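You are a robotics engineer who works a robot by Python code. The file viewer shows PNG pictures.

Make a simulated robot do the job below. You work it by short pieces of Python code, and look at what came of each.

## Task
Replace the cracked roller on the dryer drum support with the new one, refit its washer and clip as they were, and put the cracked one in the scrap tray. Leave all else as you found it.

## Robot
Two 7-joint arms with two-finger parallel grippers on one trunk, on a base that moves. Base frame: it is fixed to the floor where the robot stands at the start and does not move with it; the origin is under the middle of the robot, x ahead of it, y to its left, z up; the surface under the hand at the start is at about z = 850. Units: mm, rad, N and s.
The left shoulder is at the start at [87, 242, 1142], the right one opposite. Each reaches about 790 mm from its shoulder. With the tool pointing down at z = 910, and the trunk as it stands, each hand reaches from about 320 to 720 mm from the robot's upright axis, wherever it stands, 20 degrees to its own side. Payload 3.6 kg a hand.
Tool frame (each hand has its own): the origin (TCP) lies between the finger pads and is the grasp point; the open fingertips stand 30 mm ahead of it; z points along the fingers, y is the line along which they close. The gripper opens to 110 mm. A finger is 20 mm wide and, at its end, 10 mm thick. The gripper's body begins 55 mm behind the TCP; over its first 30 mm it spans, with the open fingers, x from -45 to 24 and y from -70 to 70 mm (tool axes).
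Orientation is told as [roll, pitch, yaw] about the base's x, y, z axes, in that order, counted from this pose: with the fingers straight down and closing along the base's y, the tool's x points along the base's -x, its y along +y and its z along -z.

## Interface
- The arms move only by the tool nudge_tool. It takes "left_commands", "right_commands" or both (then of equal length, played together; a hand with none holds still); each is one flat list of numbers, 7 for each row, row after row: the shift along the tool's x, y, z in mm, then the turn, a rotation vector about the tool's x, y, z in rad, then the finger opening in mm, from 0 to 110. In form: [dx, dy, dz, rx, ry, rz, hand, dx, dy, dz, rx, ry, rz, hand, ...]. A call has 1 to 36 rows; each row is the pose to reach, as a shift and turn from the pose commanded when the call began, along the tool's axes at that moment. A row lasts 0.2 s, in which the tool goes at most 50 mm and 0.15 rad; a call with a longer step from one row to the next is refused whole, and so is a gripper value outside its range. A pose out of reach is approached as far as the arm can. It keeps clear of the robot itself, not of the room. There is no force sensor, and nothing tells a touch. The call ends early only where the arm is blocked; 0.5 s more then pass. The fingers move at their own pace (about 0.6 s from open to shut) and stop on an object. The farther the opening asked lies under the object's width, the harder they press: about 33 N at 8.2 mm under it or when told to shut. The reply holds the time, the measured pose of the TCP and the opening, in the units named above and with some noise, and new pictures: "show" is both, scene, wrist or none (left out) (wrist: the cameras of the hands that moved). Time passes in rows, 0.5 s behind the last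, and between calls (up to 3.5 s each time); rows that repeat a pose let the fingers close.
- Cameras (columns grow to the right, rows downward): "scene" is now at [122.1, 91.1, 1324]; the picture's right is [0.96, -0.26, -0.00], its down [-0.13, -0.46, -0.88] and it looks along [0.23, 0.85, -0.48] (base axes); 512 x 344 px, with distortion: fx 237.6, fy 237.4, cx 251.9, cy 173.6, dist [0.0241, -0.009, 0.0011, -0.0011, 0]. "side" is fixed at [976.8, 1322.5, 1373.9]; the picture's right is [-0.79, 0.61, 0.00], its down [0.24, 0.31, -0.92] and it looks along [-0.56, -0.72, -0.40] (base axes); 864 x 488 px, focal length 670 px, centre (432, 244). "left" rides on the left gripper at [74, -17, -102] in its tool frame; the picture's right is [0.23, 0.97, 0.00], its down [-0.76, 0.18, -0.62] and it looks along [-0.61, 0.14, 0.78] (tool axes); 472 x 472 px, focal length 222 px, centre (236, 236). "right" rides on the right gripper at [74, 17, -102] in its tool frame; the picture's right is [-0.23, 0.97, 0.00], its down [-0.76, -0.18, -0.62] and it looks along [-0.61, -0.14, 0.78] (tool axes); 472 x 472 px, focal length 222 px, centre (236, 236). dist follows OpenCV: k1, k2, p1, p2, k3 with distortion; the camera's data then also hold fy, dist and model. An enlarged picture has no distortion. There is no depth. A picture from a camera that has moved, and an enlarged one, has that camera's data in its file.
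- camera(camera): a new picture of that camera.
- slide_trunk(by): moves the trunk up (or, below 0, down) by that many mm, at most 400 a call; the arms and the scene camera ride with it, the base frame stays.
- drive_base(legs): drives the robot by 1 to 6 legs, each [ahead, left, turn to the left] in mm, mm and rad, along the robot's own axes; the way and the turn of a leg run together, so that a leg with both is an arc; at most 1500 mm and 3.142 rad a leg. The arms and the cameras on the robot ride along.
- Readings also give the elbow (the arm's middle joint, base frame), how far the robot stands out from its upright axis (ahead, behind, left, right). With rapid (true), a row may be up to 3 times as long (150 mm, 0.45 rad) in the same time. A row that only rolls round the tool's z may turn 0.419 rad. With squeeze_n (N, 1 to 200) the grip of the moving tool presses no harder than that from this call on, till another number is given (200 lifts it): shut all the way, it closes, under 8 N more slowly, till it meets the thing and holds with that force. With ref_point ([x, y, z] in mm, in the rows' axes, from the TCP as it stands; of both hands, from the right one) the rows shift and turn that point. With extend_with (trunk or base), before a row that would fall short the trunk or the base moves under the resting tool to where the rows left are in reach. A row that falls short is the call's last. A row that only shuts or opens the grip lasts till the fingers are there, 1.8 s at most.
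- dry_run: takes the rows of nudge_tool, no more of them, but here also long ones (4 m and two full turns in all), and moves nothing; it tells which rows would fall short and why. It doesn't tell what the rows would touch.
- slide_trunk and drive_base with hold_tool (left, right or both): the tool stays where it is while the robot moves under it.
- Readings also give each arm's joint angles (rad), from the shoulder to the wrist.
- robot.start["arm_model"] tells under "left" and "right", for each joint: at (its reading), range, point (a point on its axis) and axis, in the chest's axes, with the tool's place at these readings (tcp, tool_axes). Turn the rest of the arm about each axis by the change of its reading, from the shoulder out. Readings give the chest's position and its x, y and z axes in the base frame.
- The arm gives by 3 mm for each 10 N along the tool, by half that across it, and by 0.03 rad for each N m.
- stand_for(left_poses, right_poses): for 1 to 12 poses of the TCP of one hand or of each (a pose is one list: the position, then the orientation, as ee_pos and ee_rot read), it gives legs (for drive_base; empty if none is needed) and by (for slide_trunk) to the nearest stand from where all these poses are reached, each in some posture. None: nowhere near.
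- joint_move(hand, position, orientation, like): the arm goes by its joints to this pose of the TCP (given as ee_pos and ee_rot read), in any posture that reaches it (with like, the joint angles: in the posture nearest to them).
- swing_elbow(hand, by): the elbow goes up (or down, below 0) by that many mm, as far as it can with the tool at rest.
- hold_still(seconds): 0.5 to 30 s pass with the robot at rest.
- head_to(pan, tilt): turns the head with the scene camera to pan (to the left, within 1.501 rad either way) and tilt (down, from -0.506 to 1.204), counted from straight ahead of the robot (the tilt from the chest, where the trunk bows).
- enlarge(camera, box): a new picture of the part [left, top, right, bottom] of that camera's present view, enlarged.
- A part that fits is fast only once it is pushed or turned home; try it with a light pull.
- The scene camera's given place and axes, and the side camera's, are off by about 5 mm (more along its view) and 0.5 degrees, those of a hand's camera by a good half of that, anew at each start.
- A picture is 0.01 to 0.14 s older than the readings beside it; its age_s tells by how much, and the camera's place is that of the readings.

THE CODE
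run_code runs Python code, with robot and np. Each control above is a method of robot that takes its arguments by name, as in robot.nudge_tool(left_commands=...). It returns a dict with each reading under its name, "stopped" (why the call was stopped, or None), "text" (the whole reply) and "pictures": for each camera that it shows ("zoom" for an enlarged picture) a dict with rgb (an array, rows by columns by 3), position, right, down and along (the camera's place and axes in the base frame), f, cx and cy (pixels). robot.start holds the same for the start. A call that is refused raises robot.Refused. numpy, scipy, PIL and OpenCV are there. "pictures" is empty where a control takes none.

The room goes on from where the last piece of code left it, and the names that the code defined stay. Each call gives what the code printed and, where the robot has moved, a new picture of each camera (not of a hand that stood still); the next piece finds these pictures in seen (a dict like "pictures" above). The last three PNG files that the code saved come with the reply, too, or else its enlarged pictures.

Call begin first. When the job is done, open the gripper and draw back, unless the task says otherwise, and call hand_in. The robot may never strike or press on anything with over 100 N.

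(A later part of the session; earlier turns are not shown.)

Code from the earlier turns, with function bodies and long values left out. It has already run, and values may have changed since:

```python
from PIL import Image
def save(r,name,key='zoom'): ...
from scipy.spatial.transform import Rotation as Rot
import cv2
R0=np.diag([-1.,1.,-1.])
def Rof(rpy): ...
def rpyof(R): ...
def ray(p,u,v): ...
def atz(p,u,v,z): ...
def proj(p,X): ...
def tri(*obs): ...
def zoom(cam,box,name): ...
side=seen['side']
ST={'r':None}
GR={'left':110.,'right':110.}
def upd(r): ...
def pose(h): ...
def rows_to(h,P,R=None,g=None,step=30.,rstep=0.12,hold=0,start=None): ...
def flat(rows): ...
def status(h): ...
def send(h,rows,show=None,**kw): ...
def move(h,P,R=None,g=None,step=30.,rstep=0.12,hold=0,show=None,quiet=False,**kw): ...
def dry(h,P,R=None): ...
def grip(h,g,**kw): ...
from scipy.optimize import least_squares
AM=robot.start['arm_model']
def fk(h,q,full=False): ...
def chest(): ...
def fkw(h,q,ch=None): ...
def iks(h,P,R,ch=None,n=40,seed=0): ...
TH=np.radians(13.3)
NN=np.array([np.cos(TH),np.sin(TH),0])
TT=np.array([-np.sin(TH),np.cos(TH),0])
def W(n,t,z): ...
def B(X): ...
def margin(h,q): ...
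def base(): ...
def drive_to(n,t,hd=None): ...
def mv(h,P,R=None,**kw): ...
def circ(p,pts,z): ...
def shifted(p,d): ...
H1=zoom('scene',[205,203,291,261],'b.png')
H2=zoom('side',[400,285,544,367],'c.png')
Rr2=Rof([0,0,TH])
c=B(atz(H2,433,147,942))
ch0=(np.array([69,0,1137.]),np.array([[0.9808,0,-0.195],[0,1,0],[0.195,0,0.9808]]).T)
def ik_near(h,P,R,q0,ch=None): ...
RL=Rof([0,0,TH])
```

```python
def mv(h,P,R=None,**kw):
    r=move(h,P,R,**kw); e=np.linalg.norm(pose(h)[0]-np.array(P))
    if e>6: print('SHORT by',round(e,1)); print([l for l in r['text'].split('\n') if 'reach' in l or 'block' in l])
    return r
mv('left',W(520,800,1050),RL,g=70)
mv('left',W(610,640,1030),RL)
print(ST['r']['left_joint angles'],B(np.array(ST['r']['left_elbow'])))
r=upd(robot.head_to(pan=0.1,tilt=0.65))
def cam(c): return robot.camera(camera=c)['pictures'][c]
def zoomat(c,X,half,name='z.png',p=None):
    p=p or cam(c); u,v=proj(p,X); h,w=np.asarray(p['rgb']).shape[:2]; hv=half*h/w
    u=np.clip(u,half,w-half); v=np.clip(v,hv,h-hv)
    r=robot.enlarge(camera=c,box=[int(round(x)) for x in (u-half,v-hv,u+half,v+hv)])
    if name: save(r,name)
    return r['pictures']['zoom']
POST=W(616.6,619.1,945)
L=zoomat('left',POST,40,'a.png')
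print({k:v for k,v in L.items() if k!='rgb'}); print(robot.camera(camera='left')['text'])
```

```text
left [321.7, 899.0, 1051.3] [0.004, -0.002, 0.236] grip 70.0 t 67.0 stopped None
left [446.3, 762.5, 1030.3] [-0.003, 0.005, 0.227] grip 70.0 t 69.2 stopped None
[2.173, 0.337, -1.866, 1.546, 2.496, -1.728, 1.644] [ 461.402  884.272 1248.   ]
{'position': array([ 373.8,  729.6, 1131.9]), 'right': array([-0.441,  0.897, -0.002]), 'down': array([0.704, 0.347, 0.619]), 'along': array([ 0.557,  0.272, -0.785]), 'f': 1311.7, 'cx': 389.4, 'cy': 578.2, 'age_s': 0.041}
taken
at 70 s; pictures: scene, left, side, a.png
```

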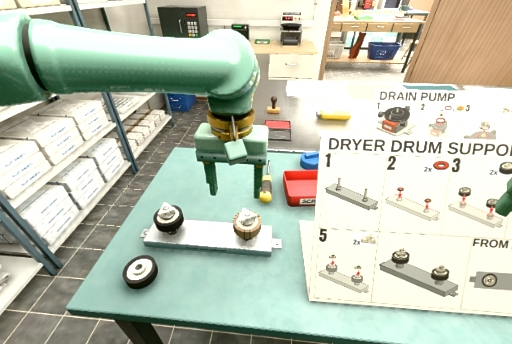

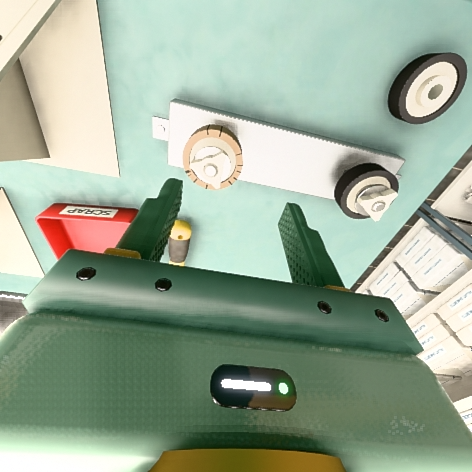

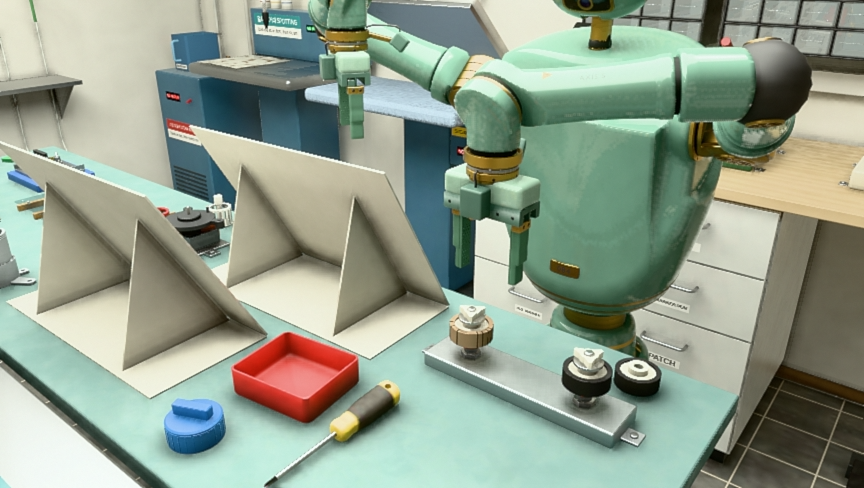

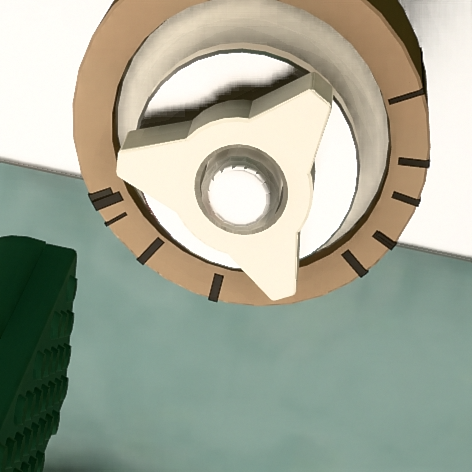

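```python
from PIL import ImageDraw
a=[cam('left') for i in range(5)]
print(np.array([p['position'] for p in a]).std(0),np.array([p['along'] for p in a]).std(0)*1000)
a=[upd(robot.hold_still(seconds=0.5)) for i in range(5)]
print(np.array([p['left_ee_pos']+p['left_ee_rot'] for p in a]))
print([k for k in a[0].keys()])
```

```text
[0. 0. 0.] [0. 0. 0.]
[[ 446.2    762.5   1030.3     -0.003    0.005    0.227]
 [ 446.2    762.5   1030.3     -0.003    0.005    0.227]
 [ 446.2    762.5   1030.3     -0.003    0.005    0.227]
 [ 446.2    762.5   1030.3     -0.003    0.005    0.227]
 [ 446.2    762.6   1030.3     -0.003    0.005    0.227]]
['stopped', 'text', 'time_s', 'left_ee_pos', 'left_ee_rot', 'left_grip_width', 'left_joint angles', 'left_elbow', 'right_ee_pos', 'right_ee_rot', 'right_grip_width', 'right_joint angles', 'right_elbow', 'trunk travel left (down, up)', 'robot x, y, heading', 'stands out', 'chest position', 'chest axes', 'head pan, tilt', 'pictures']
at 73 s; pictures: scene, side
```

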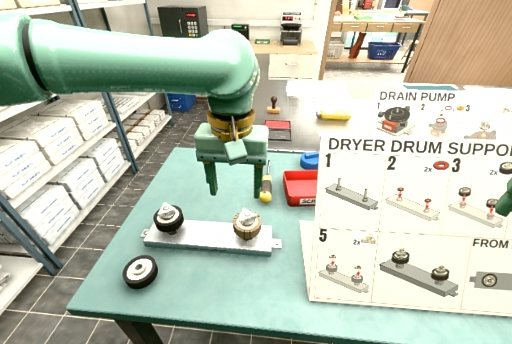

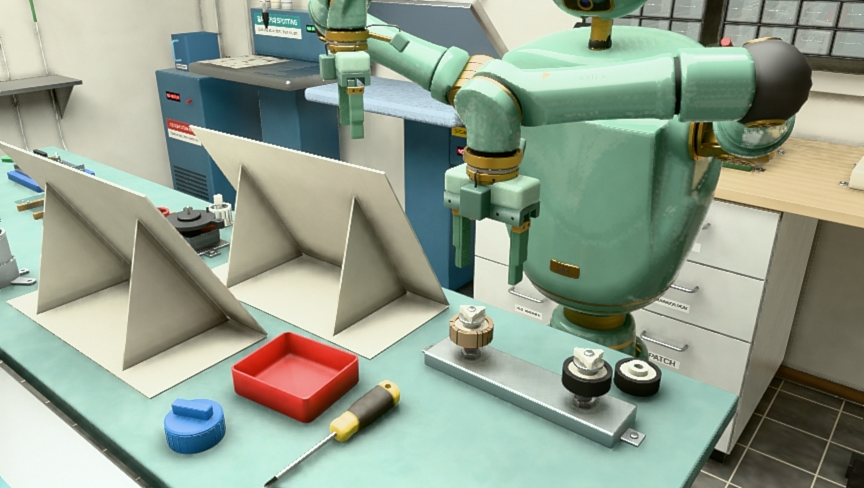

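```python
def Rb(yaw=0,roll=0,pitch=0): return Rof([roll,pitch,TH+yaw])
views=[]
plan=[(617,622,995,0,0,0),(617,635,1000,0.6,0,0),(617,635,1000,-0.6,0,0),(617,635,1000,-1.3,0,0),(617,640,1070,0,0,0),(575,630,1000,0,0,0),(660,640,1010,0,0,0),(617,640,1000,0,-0.3,0),(605,630,1000,0,0,0.3)]
for n,t,z,yw,ro,pi in plan:
    mv('left',W(n,t,z),Rb(yw,ro,pi),g=100,quiet=True,hold=1)
    Z=zoomat('left',POST,39,None); views.append((Z,pose('left')))
def montage(items,name,half=80,sc=2,cols=3):
    n=len(items); rows=(n+cols-1)//cols; s=2*half*sc
    M=Image.new('RGB',(cols*s,rows*s)); orig=[]
    for i,(Z,(u,v)) in enumerate(items):
        u0,v0=int(round(u))-half,int(round(v))-half
        im=Image.fromarray(np.asarray(Z['rgb']).astype(np.uint8)).crop((u0,v0,u0+2*half,v0+2*half)).resize((s,s),Image.BICUBIC)
        M.paste(im,((i%cols)*s,(i//cols)*s)); orig.append((u0,v0,(i%cols)*s,(i//cols)*s,sc))
    M.save(name); return orig
org=montage([(Z,proj(Z,POST)+[0,-35]) for Z,_ in views],'a.png')
mv('left',W(617,625,1000),RL)
```

```text
left [456.6, 750.6, 998.5] [0.005, 0.001, 0.229] grip 99.8 t 87.9 stopped None
at 88 s; pictures: scene, left, side, a.png
```

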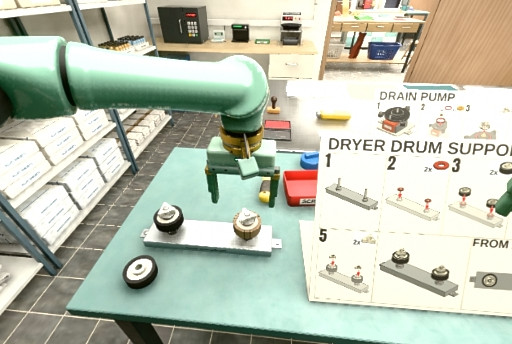

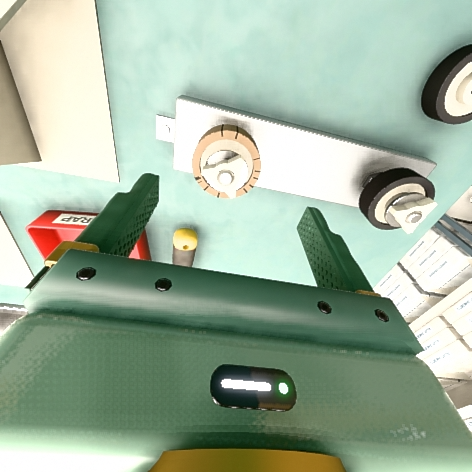

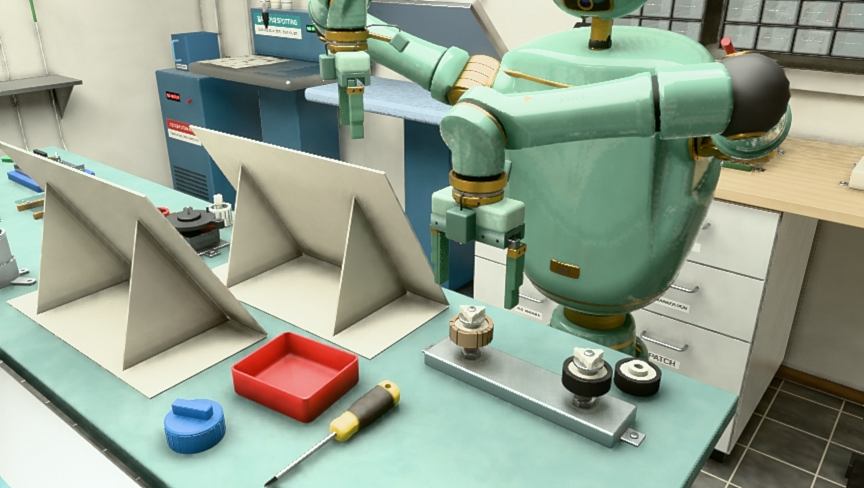

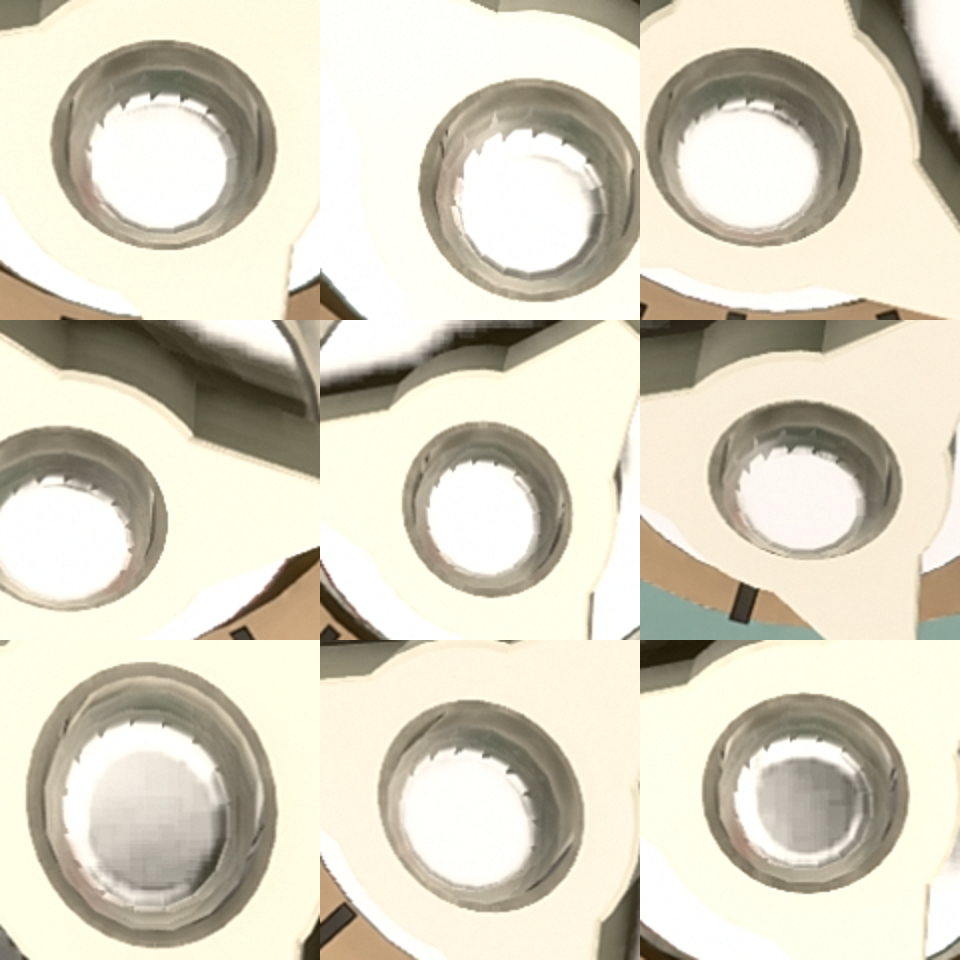

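```python
def rim(Z,uv,rmin=25,rmax=80,thr=None,n=72,sign=1):
    g=cv2.GaussianBlur(np.asarray(Z['rgb']).astype(np.float32).mean(2),(0,0),0.8)
    c=np.array(uv,float)
    for it in range(3):
        pts=[]
        for a in np.linspace(0,2*np.pi,n,endpoint=False):
            rr=np.arange(rmin,rmax,0.25); xs=c[0]+rr*np.cos(a); ys=c[1]+rr*np.sin(a)
            pr=cv2.remap(g,xs[None].astype(np.float32),ys[None].astype(np.float32),cv2.INTER_LINEAR,borderMode=cv2.BORDER_REPLICATE)[0]
            d=sign*(pr[8:]-pr[:-8]); k=np.argmax(d); pts.append((xs[k+4],ys[k+4]))
        pts=np.array(pts,np.float32); keep=np.ones(len(pts),bool)
        for j in range(6):
            (x,y),(A,Bb),an=cv2.fitEllipse(pts[keep]); t=np.radians(an); d=pts-[x,y]
            e=np.hypot((d[:,0]*np.cos(t)+d[:,1]*np.sin(t))/(A/2),(-d[:,0]*np.sin(t)+d[:,1]*np.cos(t))/(Bb/2))
            e=np.abs(e-1)*(A+Bb)/4; keep=e<max(0.8,np.percentile(e,70))
        c=np.array([x,y])
    return c,pts[keep]+0.5,(A,Bb),float(np.median(e))
g0=[(164,145),(533,190),(753,147),(66,518),(488,509),(805,479),(151,804),(481,805),(805,793)]
rims=[]
for (Z,ps),o,g in zip(views,org,g0):
    uv=(o[0]+(g[0]-o[2])/2,o[1]+(g[1]-o[3])/2)
    c,pts,ax,e=rim(Z,uv,36,76); rims.append(pts); print(np.array(uv),c,np.array(ax),e)
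CAL={'left':np.zeros(6)}
def camtool(h='left'):
    rt=np.array([0.23,0.97,0]); 
def corr(Z,R,x):
    q=dict(Z); D=Rot.from_rotvec(R@x[3:6]).as_matrix()
    q['position']=np.array(Z['position'])+R@x[:3]
    for k in('right','down','along'): q[k]=D@np.array(Z[k])
    return q
def plane_pts(Z,pts,z):
    d=np.outer((pts[:,0]-Z['cx'])/Z['f'],Z['right'])+np.outer((pts[:,1]-Z['cy'])/Z['f'],Z['down'])+Z['along']
    return Z['position']+d*((z-Z['position'][2])/d[:,2])[:,None]
def res(x):
    out=[]
    for (Z,(P,R)),pts in zip(views,rims):
        X=plane_pts(corr(Z,R,x),pts,x[8]); out.append((np.linalg.norm(X[:,:2]-x[6:8],axis=1)-x[9])/np.sqrt(len(pts))/0.2)
    out.append(x[:3]/3); out.append(x[3:6]/0.006)
    return np.concatenate(out)
s=least_squares(res,np.r_[np.zeros(6),POST,6.5]); print(s.x, s.x[3:6]*1000,B(s.x[6:9]))
print(np.sqrt(np.diag(np.linalg.inv(s.jac.T@s.jac))))
for (Z,(P,R)),pts in zip(views,rims):
    c,d=circ(corr(Z,R,s.x),pts,s.x[8]); print(B(np.r_[c-s.x[6:8],0])[:2],d)
```

```text
[237.  194.5] [236.449 194.052] [104.781 112.883] 0.1421666112978443
[265.5 215. ] [265.154 214.578] [110.678 115.231] 0.1356974527818198
[211.5 193.5] [211.119 193.274] [ 98.177 109.245] 0.13453759187358627
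[188. 223.] [186.083 222.959] [ 91.946 104.835] 0.1423881430265096
[238.  218.5] [237.146 218.167] [83.323 89.599] 0.12065307887422472
[235.5 199.5] [234.971 199.864] [79.135 97.253] 0.19399832658145055
[231.5 206. ] [231.35  206.121] [124.651 143.394] 0.14869675920084652
[237.5 201.5] [237.054 201.704] [ 98.065 110.637] 0.13782470695787746
[239.5 199.5] [239.329 199.161] [ 99.662 103.568] 0.12925787472500286
[  2.902   1.837  -4.978   0.003   0.007   0.006 451.603 743.256 943.672
   7.085] [2.797 7.324 6.437] [610.476 619.43  943.672]
[0.705 0.7   0.81  0.003 0.003 0.003 0.212 0.211 0.75  0.073]
[-0.584  0.098] 14.057681612971535
[-0.007  0.209] 14.19487974918331
[-0.579  0.598] 14.16789989892497
[ 0.277 -0.361] 14.165538973617947
[0.107 0.214] 14.235145355055781
[-0.016 -0.114] 14.086585436480213
[ 0.141 -0.357] 14.17612797785326
[ 0.471 -0.258] 14.171831144286847
[0.204 0.025] 14.159161022004803
at 88 s; pictures: none, as the robot has not moved
```

```python
CAL['left']=s.x[:6].copy(); PC=s.x[6:9].copy()
def wz(X,half=39,name=None):
    Z=zoomat('left',X,half,name); return corr(Z,pose('left')[1],CAL['left'])
def topdown(Z,C,half=30,ppm=10,name='a.png',grid=5,circles=()):
    N=int(2*half*ppm); ii=(np.arange(N)+0.5)/ppm-half
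    # picture right = -t, picture up = +n
    X=np.array(C)[None,None,:]-TT*ii[None,:,None]-NN*ii[:,None,None]
    d=X-Z['position']; z=d@Z['along']
    u=Z['cx']+Z['f']*(d@Z['right'])/z-0.5; v=Z['cy']+Z['f']*(d@Z['down'])/z-0.5
    im=cv2.remap(np.asarray(Z['rgb']).astype(np.uint8),u.astype(np.float32),v.astype(np.float32),cv2.INTER_CUBIC)
    I=Image.fromarray(im); D=ImageDraw.Draw(I)
    for k in range(-int(half)//grid*grid,int(half)+1,grid):
        p=(k+half)*ppm
        D.line([p,N/2-3,p,N/2+3],fill=(255,0,0)); D.line([N/2-3,p,N/2+3,p],fill=(255,0,0))
    for rr in circles: D.ellipse([N/2-rr*ppm,N/2-rr*ppm,N/2+rr*ppm,N/2+rr*ppm],outline=(0,0,255))
    if name: I.save(name)
    return I
Z=corr(views[0][0],views[0][1][1],CAL['left'])
topdown(Z,PC,25,12,'a.png')
Z=corr(views[6][0],views[6][1][1],CAL['left'])
topdown(Z,PC,25,12,'b.png')
```

```text
at 88 s; pictures: a.png, b.png
```

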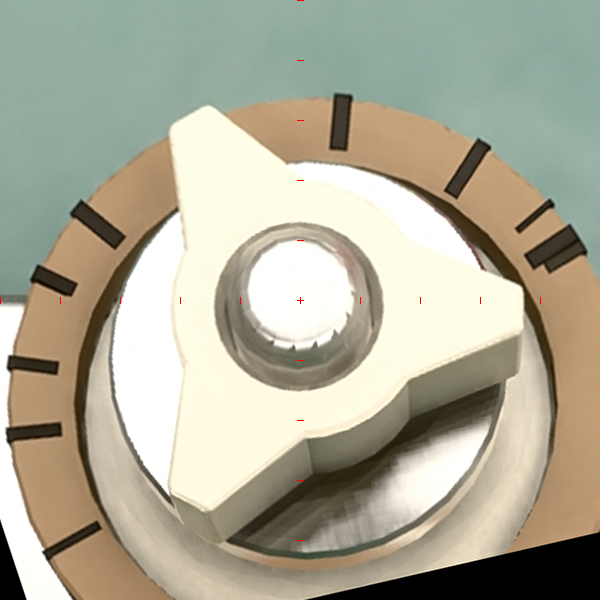

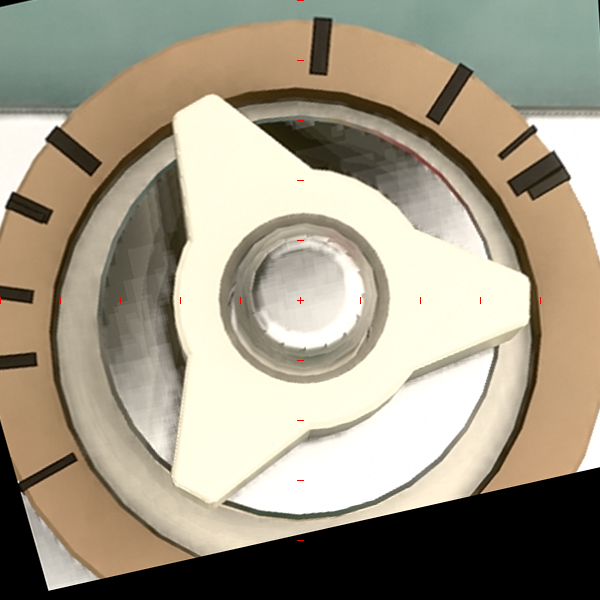

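```python
def goto(h,P,R,g=None,tol=0.35,rtol=0.004,it=4,step=15,quiet=False,**kw):
    P=np.array(P,float)
    for i in range(it):
        move(h,P,R,g=g,step=step,quiet=True,**kw)
        p,Rc=pose(h); e=np.linalg.norm(p-P); er=np.linalg.norm(Rot.from_matrix(Rc.T@R).as_rotvec())
        if ST['r']['stopped'] or (e<tol and er<rtol): break
    if not quiet: st(h)
def st(h='left'):
    p,Rc=pose(h); r=ST['r']
    print(h,'ntz',np.round(B(p),2),'rot',np.round(Rot.from_matrix(Rot.from_euler('z',-TH).as_matrix()@Rc@R0.T).as_euler('xyz'),4).tolist(),'grip',r[h+'_grip_width'],'t',r['time_s'],r['stopped'] or '')
def look(X,names=('a.png','b.png','c.png'),hw=55):
    Zs=zoomat('side',X,72,names[0],p=side); Zh=zoomat('scene',X,43,names[1]); Zl=wz(X,hw,names[2]); return Zs,Zh,Zl
pn,pt,pz=B(PC)
goto('left',W(pn,pt-4,978),RL,g=46)
Zs,Zh,Zl=look(PC)
P,R=pose('left'); g=ST['r']['left_grip_width']
for x in(10,-10):
    for y in(-g/2,g/2): print(x,y,proj(Zl,P+R@[x,y,30]),proj(Zs,P+R@[x,y,30]),proj(Zh,P+R@[x,y,30]))
print(proj(Zs,PC),proj(Zh,PC),proj(Zl,PC))
```

```text
left ntz [609.34 616.35 977.3 ] rot [0.003, 0.005, -0.0051] grip 46.2 t 90.6 
10 -23.1 [ 77.244 160.069] [365.643 175.992] [331.741 197.399]
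10 23.1 [363.924 218.727] [535.39  237.936] [194.273 185.824]
-10 -23.1 [ 62.458 268.644] [312.085 209.179] [336.526 153.835]
-10 23.1 [328.859 318.885] [482.955 273.162] [203.474 142.983]
[430.177 244.245] [258.12  173.543] [226.565 243.16 ]
at 91 s; pictures: scene, left, side, a.png, b.png, c.png
```

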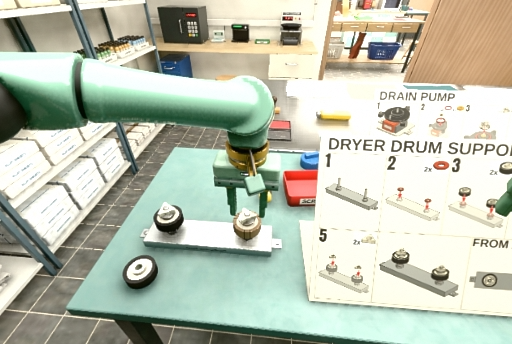

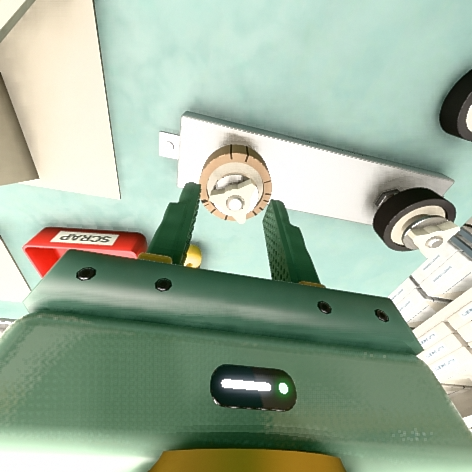

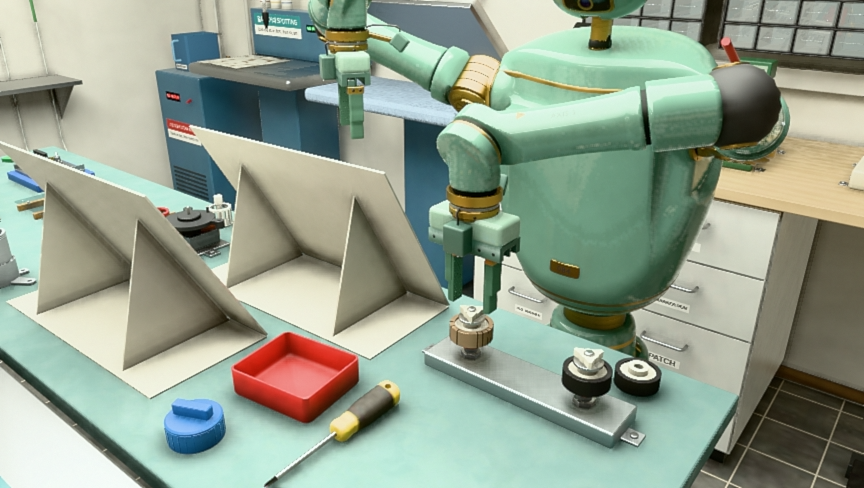

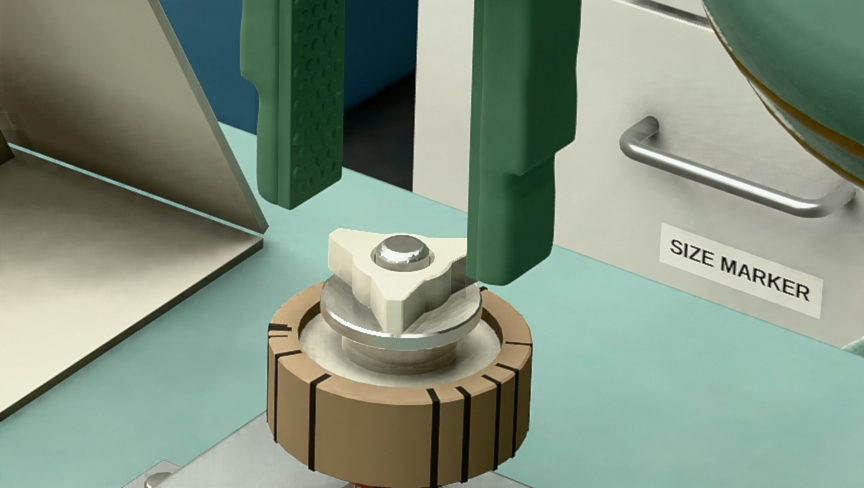

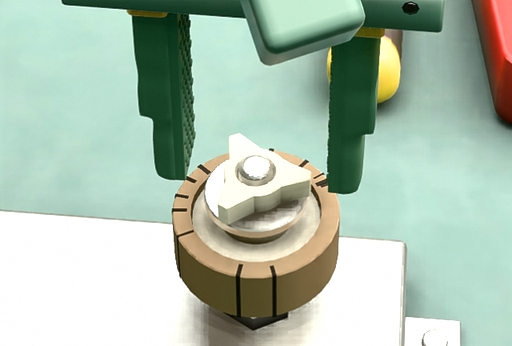

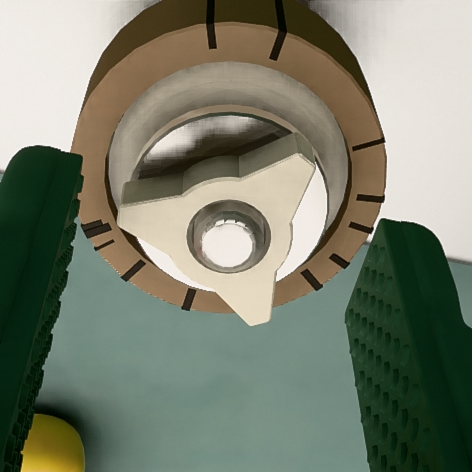

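```python
def rel(dn=0,dt=0,dz=0,g=None,n=1,hold=0,rv=(0,0,0),h='left',Rref=None,**kw):
    Rc=pose(h)[1] if Rref is None else Rref
    d=Rc.T@(NN*dn+TT*dt+[0,0,dz]); r=Rc.T@(NN*rv[0]+TT*rv[1]+[0,0,rv[2]])
    g=GR[h] if g is None else g
    rows=[list(d*k/n)+list(r*k/n)+[g] for k in range(1,n+1)]; rows+=[rows[-1]]*hold
    o=send(h,rows,**kw); return o
def track(label=''):
    Z=wz(PC,39); c,pts,ax,e=rim(Z,proj(Z,PC),36,76); cc,d=circ(Z,pts,PC[2]); print('   ',label,'seen offset',np.round(B(np.r_[cc-PC[:2],0])[:2],2),round(d,2))
st(); track()
for d in [(0,0,0),(0,0,0),(1,0,0),(1,0,0),(-1,0,0),(0,-1,0),(0,-1,0),(0,1,0),(0,0,1),(0,0,-1)]:
    rel(*d); print(d,end=' '); st(); track()
```

```text
left ntz [609.34 616.35 977.3 ] rot [0.003, 0.005, -0.0051] grip 46.2 t 90.6 
     seen offset [-1.11  0.15] 14.1
(0, 0, 0) left ntz [609.43 616.33 977.4 ] rot [0.003, 0.005, -0.0051] grip 46.2 t 90.8 
     seen offset [-1.04  0.18] 14.09
(0, 0, 0) left ntz [609.46 616.43 977.5 ] rot [0.003, 0.005, -0.0051] grip 46.2 t 91.1 
     seen offset [-1.09  0.14] 14.09
(1, 0, 0) left ntz [610.07 615.98 976.9 ] rot [0.003, 0.005, -0.0051] grip 46.2 t 91.6 
     seen offset [0.24 0.48] 14.21
(1, 0, 0) left ntz [610.73 615.72 976.8 ] rot [0.003, 0.005, -0.0051] grip 46.2 t 92.3 
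     seen offset [-0.37 -0.34] 14.15
(-1, 0, 0) left ntz [608.91 615.84 977.  ] rot [0.003, 0.005, -0.0051] grip 46.2 t 92.9 
     seen offset [-1.21 -0.38] 14.08
(0, -1, 0) left ntz [609.83 615.41 977.5 ] rot [0.003, 0.005, -0.0051] grip 46.2 t 93.3 
     seen offset [ 0.17 -0.7 ] 14.15
(0, -1, 0) left ntz [610.   613.52 977.9 ] rot [0.003, 0.005, -0.0051] grip 46.2 t 94.1 
     seen offset [-0.01  1.3 ] 14.23
(0, 1, 0) left ntz [609.52 615.39 978.8 ] rot [0.003, 0.005, -0.0051] grip 46.2 t 94.8 
     seen offset [-0.14 -0.48] 14.12
(0, 0, 1) left ntz [609.5  614.46 979.  ] rot [0.003, 0.005, -0.0051] grip 46.2 t 95.2 
     seen offset [-0.75 -0.77] 14.14
(0, 0, -1) left ntz [609.5  614.46 976.9 ] rot [0.003, 0.005, -0.0051] grip 46.2 t 96.0 
     seen offset [-0.03 -1.3 ] 14.09
at 96 s; pictures: scene, side, 173_zoom.png, 176_zoom.png, 179_zoom.png
```

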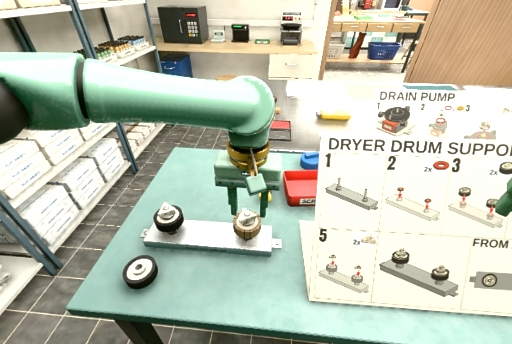

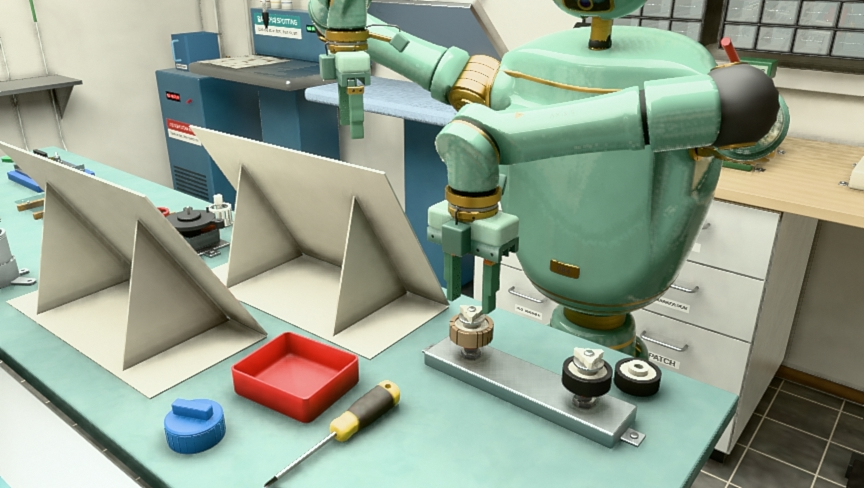

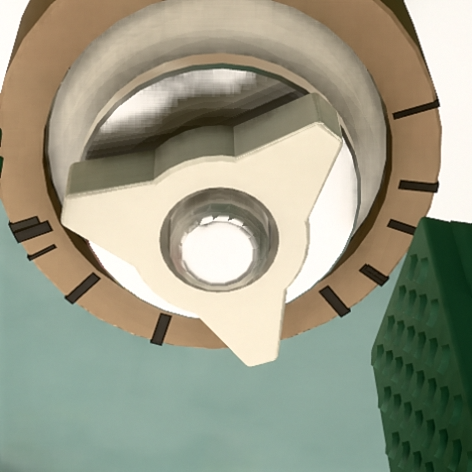

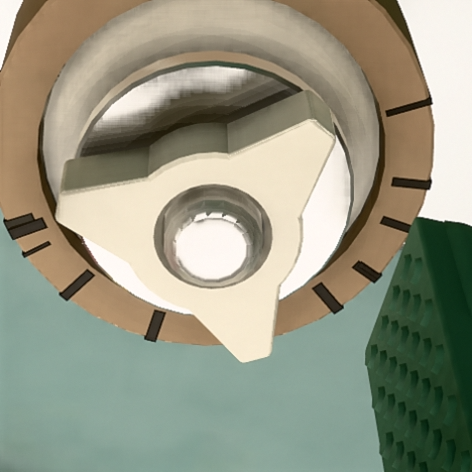

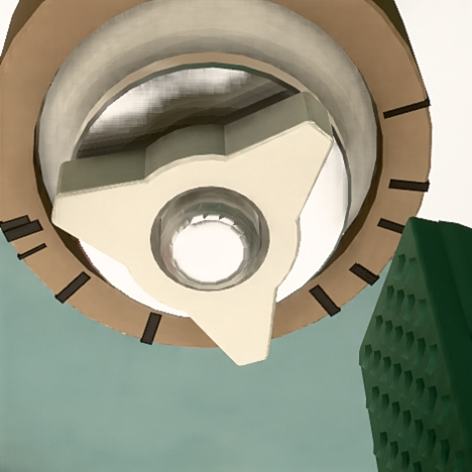

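```python
ms=[];ax=[]
for Z,(P,R) in views:
    ms.append(R.T@(Z['position']-P)); ax.append(R.T@np.array([Z['right'],Z['down'],Z['along']]).T)
ms=np.array(ms); print(ms.mean(0),ms.std(0)); A=np.mean(ax,0); U,_,Vt=np.linalg.svd(A); MAX=U@Vt; print(MAX,np.std(ax,0).max())
MP=ms.mean(0)
def toolcam(Z):
    x=CAL['left']; D=Rot.from_rotvec(x[3:6]).as_matrix()@MAX
    q=dict(Z); q['position']=MP+x[:3]; q['right'],q['down'],q['along']=D[:,0],D[:,1],D[:,2]; return q
BOX=(196,160,274,238)
def tz(box=BOX,name=None):
    r=robot.enlarge(camera='left',box=list(box))
    if name: save(r,name)
    return toolcam(r['pictures']['zoom'])
def circ3(T,pts,dia,z0=33):
    # circle square to the tool's z, of known diameter -> centre in tool frame
    c,d=circ(T,pts,z0); o=T['position']; k=dia/d
    return o+(np.r_[c,z0]-o)*k
def track(label='',z0=33.5):
    T=tz(); c,pts,ax,e=rim(T,proj(T,[0,3,z0]),36,76); print('   ',label,'in tool',np.round(circ(T,pts,z0)[0],2),np.round(circ3(T,pts,14.16),2))
track()
for d in [(1,0,0),(1,0,0),(-1,0,0),(-1,0,0),(0,1,0),(0,1,0),(0,-1,0),(0,-1,0),(0,0.3,0),(0,-0.3,0),(0,0,1),(0,0,-1)]:
    rel(*d,hold=1,Rref=RL); print(d,end=' '); track()
st(); tz(name='a.png');
```

```text
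[  74.288  -16.073 -102.207] [0.73  0.901 0.716]
[[ 0.227 -0.761 -0.607]
 [ 0.974  0.178  0.141]
 [ 0.001 -0.623  0.782]] 0.001171295418408353
     in tool [-0.58  4.33] [-0.42  4.29 33.22]
(1, 0, 0)      in tool [0.02 4.53] [ 0.42  4.43 32.76]
(1, 0, 0)      in tool [0.85 4.57] [ 1.08  4.51 33.07]
(-1, 0, 0)      in tool [0.6  3.87] [ 0.58  3.88 33.54]
(-1, 0, 0)      in tool [-0.2   4.04] [-0.04  4.   33.21]
(0, 1, 0)      in tool [-1.13  3.49] [-0.65  3.39 32.64]
(0, 1, 0)      in tool [-0.63  2.23] [-0.52  2.21 33.3 ]
(0, -1, 0)      in tool [-0.58  2.39] [-0.35  2.34 33.09]
(0, -1, 0)      in tool [-0.65  4.24] [-0.53  4.21 33.27]
(0, 0.3, 0)      in tool [-0.72  4.12] [-0.48  4.07 33.07]
(0, -0.3, 0)      in tool [-0.66  4.09] [-0.44  4.04 33.09]
(0, 0, 1)      in tool [0.19 4.07] [ 0.01  4.12 33.83]
(0, 0, -1)      in tool [0.16 4.16] [ 0.08  4.18 33.64]
left ntz [610.71 615.21 976.8 ] rot [0.003, 0.005, -0.0051] grip 46.2 t 102.8
at 103 s; pictures: scene, side, a.png
```

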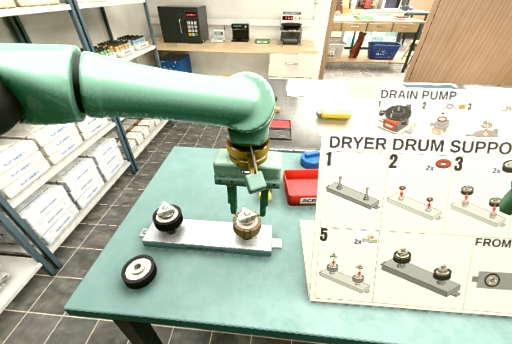

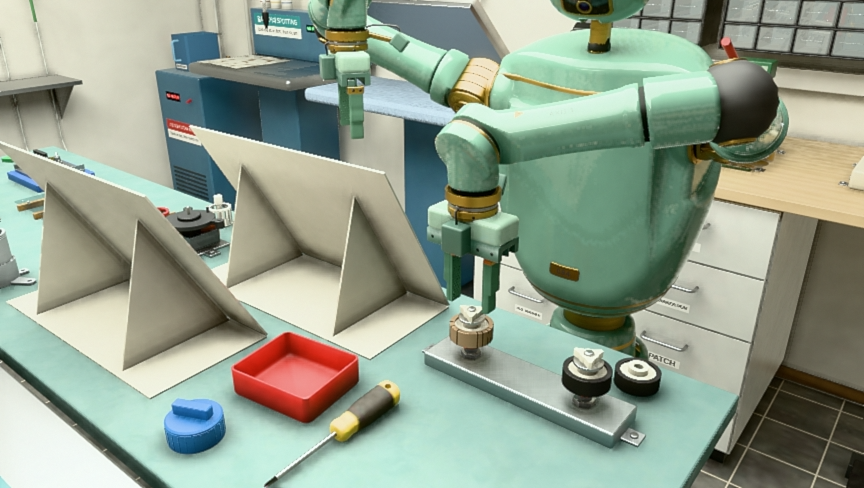

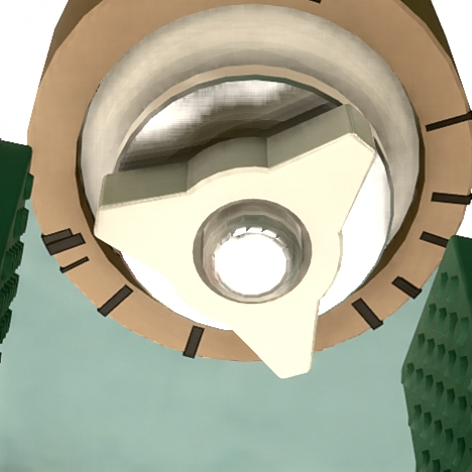

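```python
its=[];FG=[]
for g in (46,106):
    if g!=46: rel(g=g,hold=2)
    w=ST['r']['left_grip_width']; T0=toolcam(cam('left'))
    for sgn in(-1,1):
        u,v=proj(T0,[0,sgn*w/2,30]); T=tz((int(u-39),int(v-39),int(u+39),int(v+39)))
        its.append((T,proj(T,[0,sgn*w/2,30]))); FG.append((T,sgn,w))
        print(g,sgn,proj(T,[10,sgn*w/2,30]),proj(T,[-10,sgn*w/2,30]))
def bright(T,gam=0.55):
    q=dict(T); q['rgb']=255*(np.asarray(T['rgb'])/255.)**gam; return q
org=montage([(bright(T),uv) for T,uv in its],'a.png',half=120,sc=2,cols=2); print(org)
rel(g=46,hold=2); st()
```

```text
46 -1 [247.692 161.074] [226.496 314.671]
46 1 [264.141 165.93 ] [214.347 307.666]
106 -1 [240.458 157.624] [240.409 319.692]
106 1 [272.027 168.002] [206.079 302.787]
[(117, 121, 0, 0, 2), (118, 119, 480, 0, 2), (120, 122, 0, 480, 2), (118, 118, 480, 480, 2)]
left ntz [610.63 615.33 976.5 ] rot [0.004, -0.002, -0.0061] grip 46.5 t 105.2
at 105 s; pictures: scene, side, a.png
```

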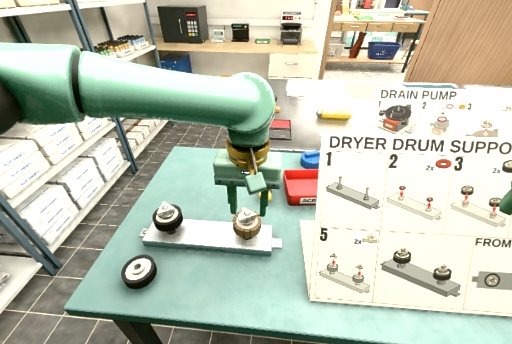

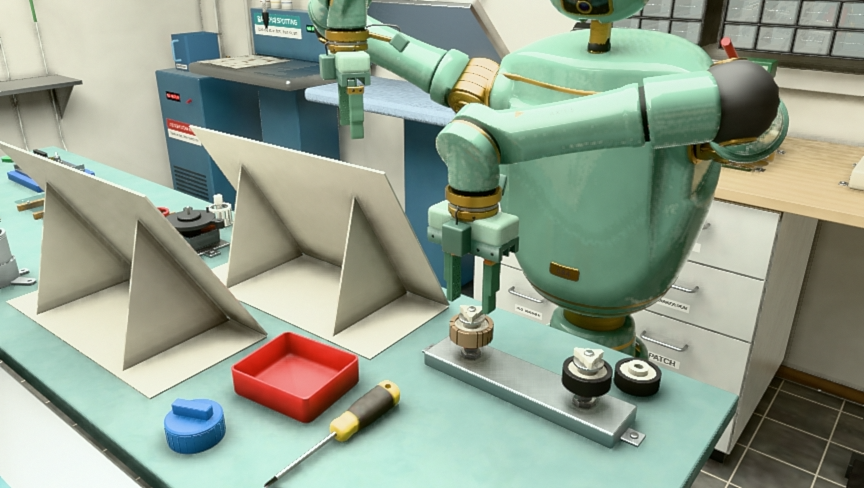

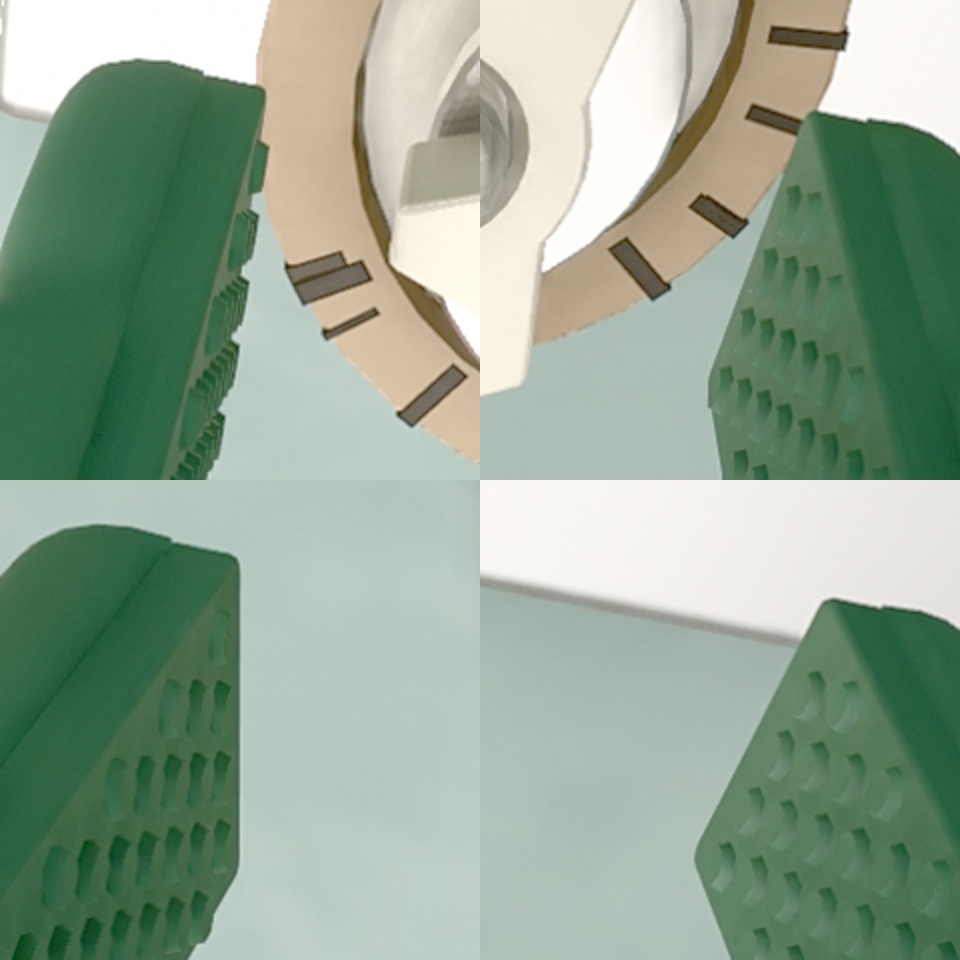

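```python
ob=[(0,1,(266,87)),(1,1,(813,109)),(1,-1,(706,389)),(2,1,(240,556)),(2,-1,(240,872)),(3,1,(828,595)),(3,-1,(693,858))]
def f(x):
    o=[]
    for i,sx,(u,v) in ob:
        T,sg,w=FG[i]; O=org[i]; uv=np.array([O[0]+(u-O[2])/2,O[1]+(v-O[3])/2])
        Rz=Rot.from_rotvec([0,0,x[5]]).as_matrix()
        o.append(proj(T,x[:3]+Rz@[sx*x[3],sg*(w/2+x[4]),0])-uv)
    return np.concatenate(o)
s2=least_squares(f,[0,0,30,10,0,0]); print(s2.x,s2.fun)
```

```text
[ 0.501  1.17  28.722  9.767  0.847  0.003] [-0.186 -0.483 -1.343 -0.138  1.399 -1.365  0.359 -0.558 -0.17   1.036
 -0.423  0.622  0.478  0.967]
at 105 s; pictures: none, as the robot has not moved
```

```python
CAL['left'][:3]-=np.array([0.5,1.17,-1.28]); PC=W(611.0,618.3,942.4)
def trel(d,g=None,n=1,hold=1,rv=(0,0,0),**kw):
    g=GR['left'] if g is None else g; d=np.array(d,float); rv=np.array(rv,float)
    rows=[list(d*k/n)+list(rv*k/n)+[g] for k in range(1,n+1)]; rows+=[rows[-1]]*hold
    return send('left',rows,**kw)
def bore(guess,dia=14.16,name=None,lo=0.62,hi=1.35):
    T0=toolcam(dict(f=222.,cx=236.,cy=236.)); u,v=proj(T0,guess)
    T=tz((int(u-39),int(v-39),int(u+39),int(v+39)),name)
    rp=T['f']*dia/2/((np.array(guess)-T['position'])@T['along'])
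    c,pts,ax,e=rim(T,proj(T,guess),rp*lo,rp*hi); X=circ3(T,pts,dia,guess[2]); return X,T,pts,e
X,T,pts,e=bore([0,3,35]); print(X,e)
trel(X-[0,3.95,27],n=3,g=40)
X,T,pts,e=bore([0,4,27]); print(X,e); st()
trel(X-[0,3.95,23.5],n=2)
X,T,pts,e=bore([0,4,23.5]); print(X,e); st()
Zs,Zh,Zl=look(PC,hw=45)
```

```text
[-0.448  2.869 34.878] 0.13432492829228035
[-0.691  3.444 26.862] 0.14177602593257907
left ntz [610.13 614.93 970.1 ] rot [0.005, -0.001, -0.0051] grip 40.1 t 106.1 
[ 0.181  3.788 23.418] 0.1414108318389929
left ntz [611.04 614.   966.1 ] rot [0.005, -0.003, -0.0051] grip 40.1 t 107.0
at 107 s; pictures: scene, left, side, a.png, b.png, c.png
```

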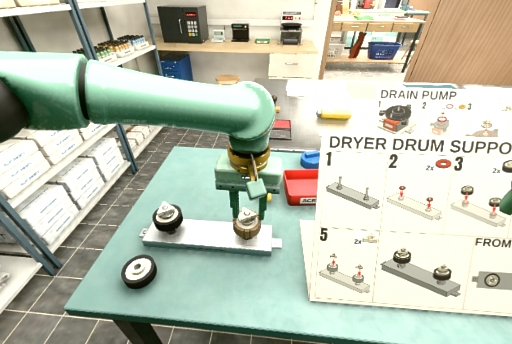

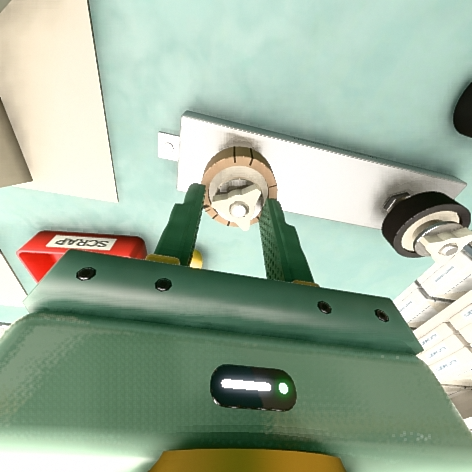

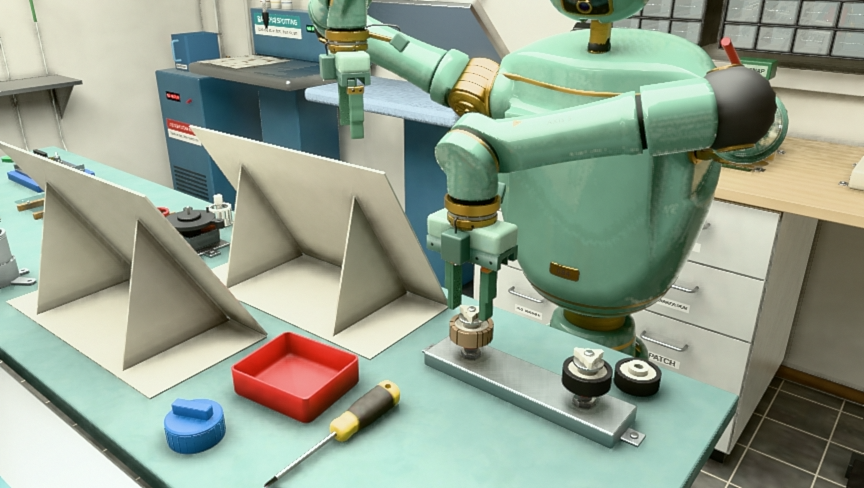

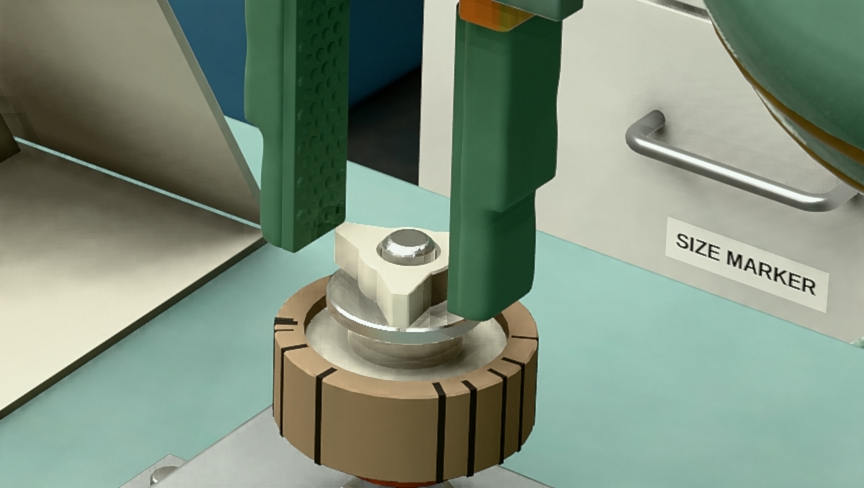

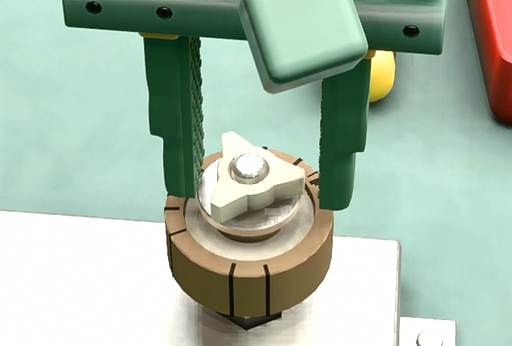

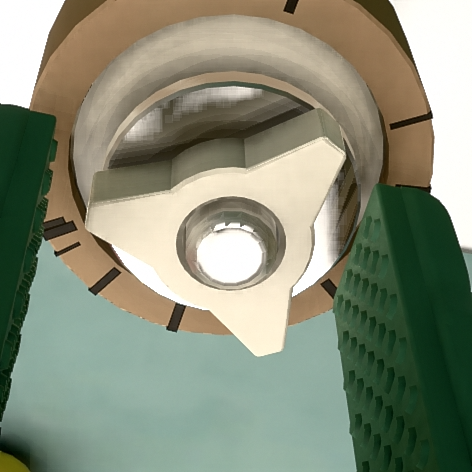

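```python
trel([0,0,0.6])
X,T,pts,e=bore([0,4,23]); print(X,e); st()
grip('left',15,squeeze_n=200); 
X,T,pts,e=bore([0,4,23]); print(X,e); st()
Zs,Zh,Zl=look(PC,hw=45)
```

```text
[-0.214  4.02  22.978] 0.13730936580361136
left ntz [612.13 613.84 965.7 ] rot [0.005, -0.003, -0.0051] grip 40.1 t 107.5 
left [454.4, 738.3, 965.7] [0.005, -0.003, 0.227] grip 29.0 t 108.3 stopped None
[-0.183  3.837 22.59 ] 0.14404956193784302
left ntz [612.06 613.96 965.7 ] rot [0.005, -0.003, -0.0051] grip 29.0 t 108.3
at 108 s; pictures: scene, left, side, a.png, b.png, c.png
```

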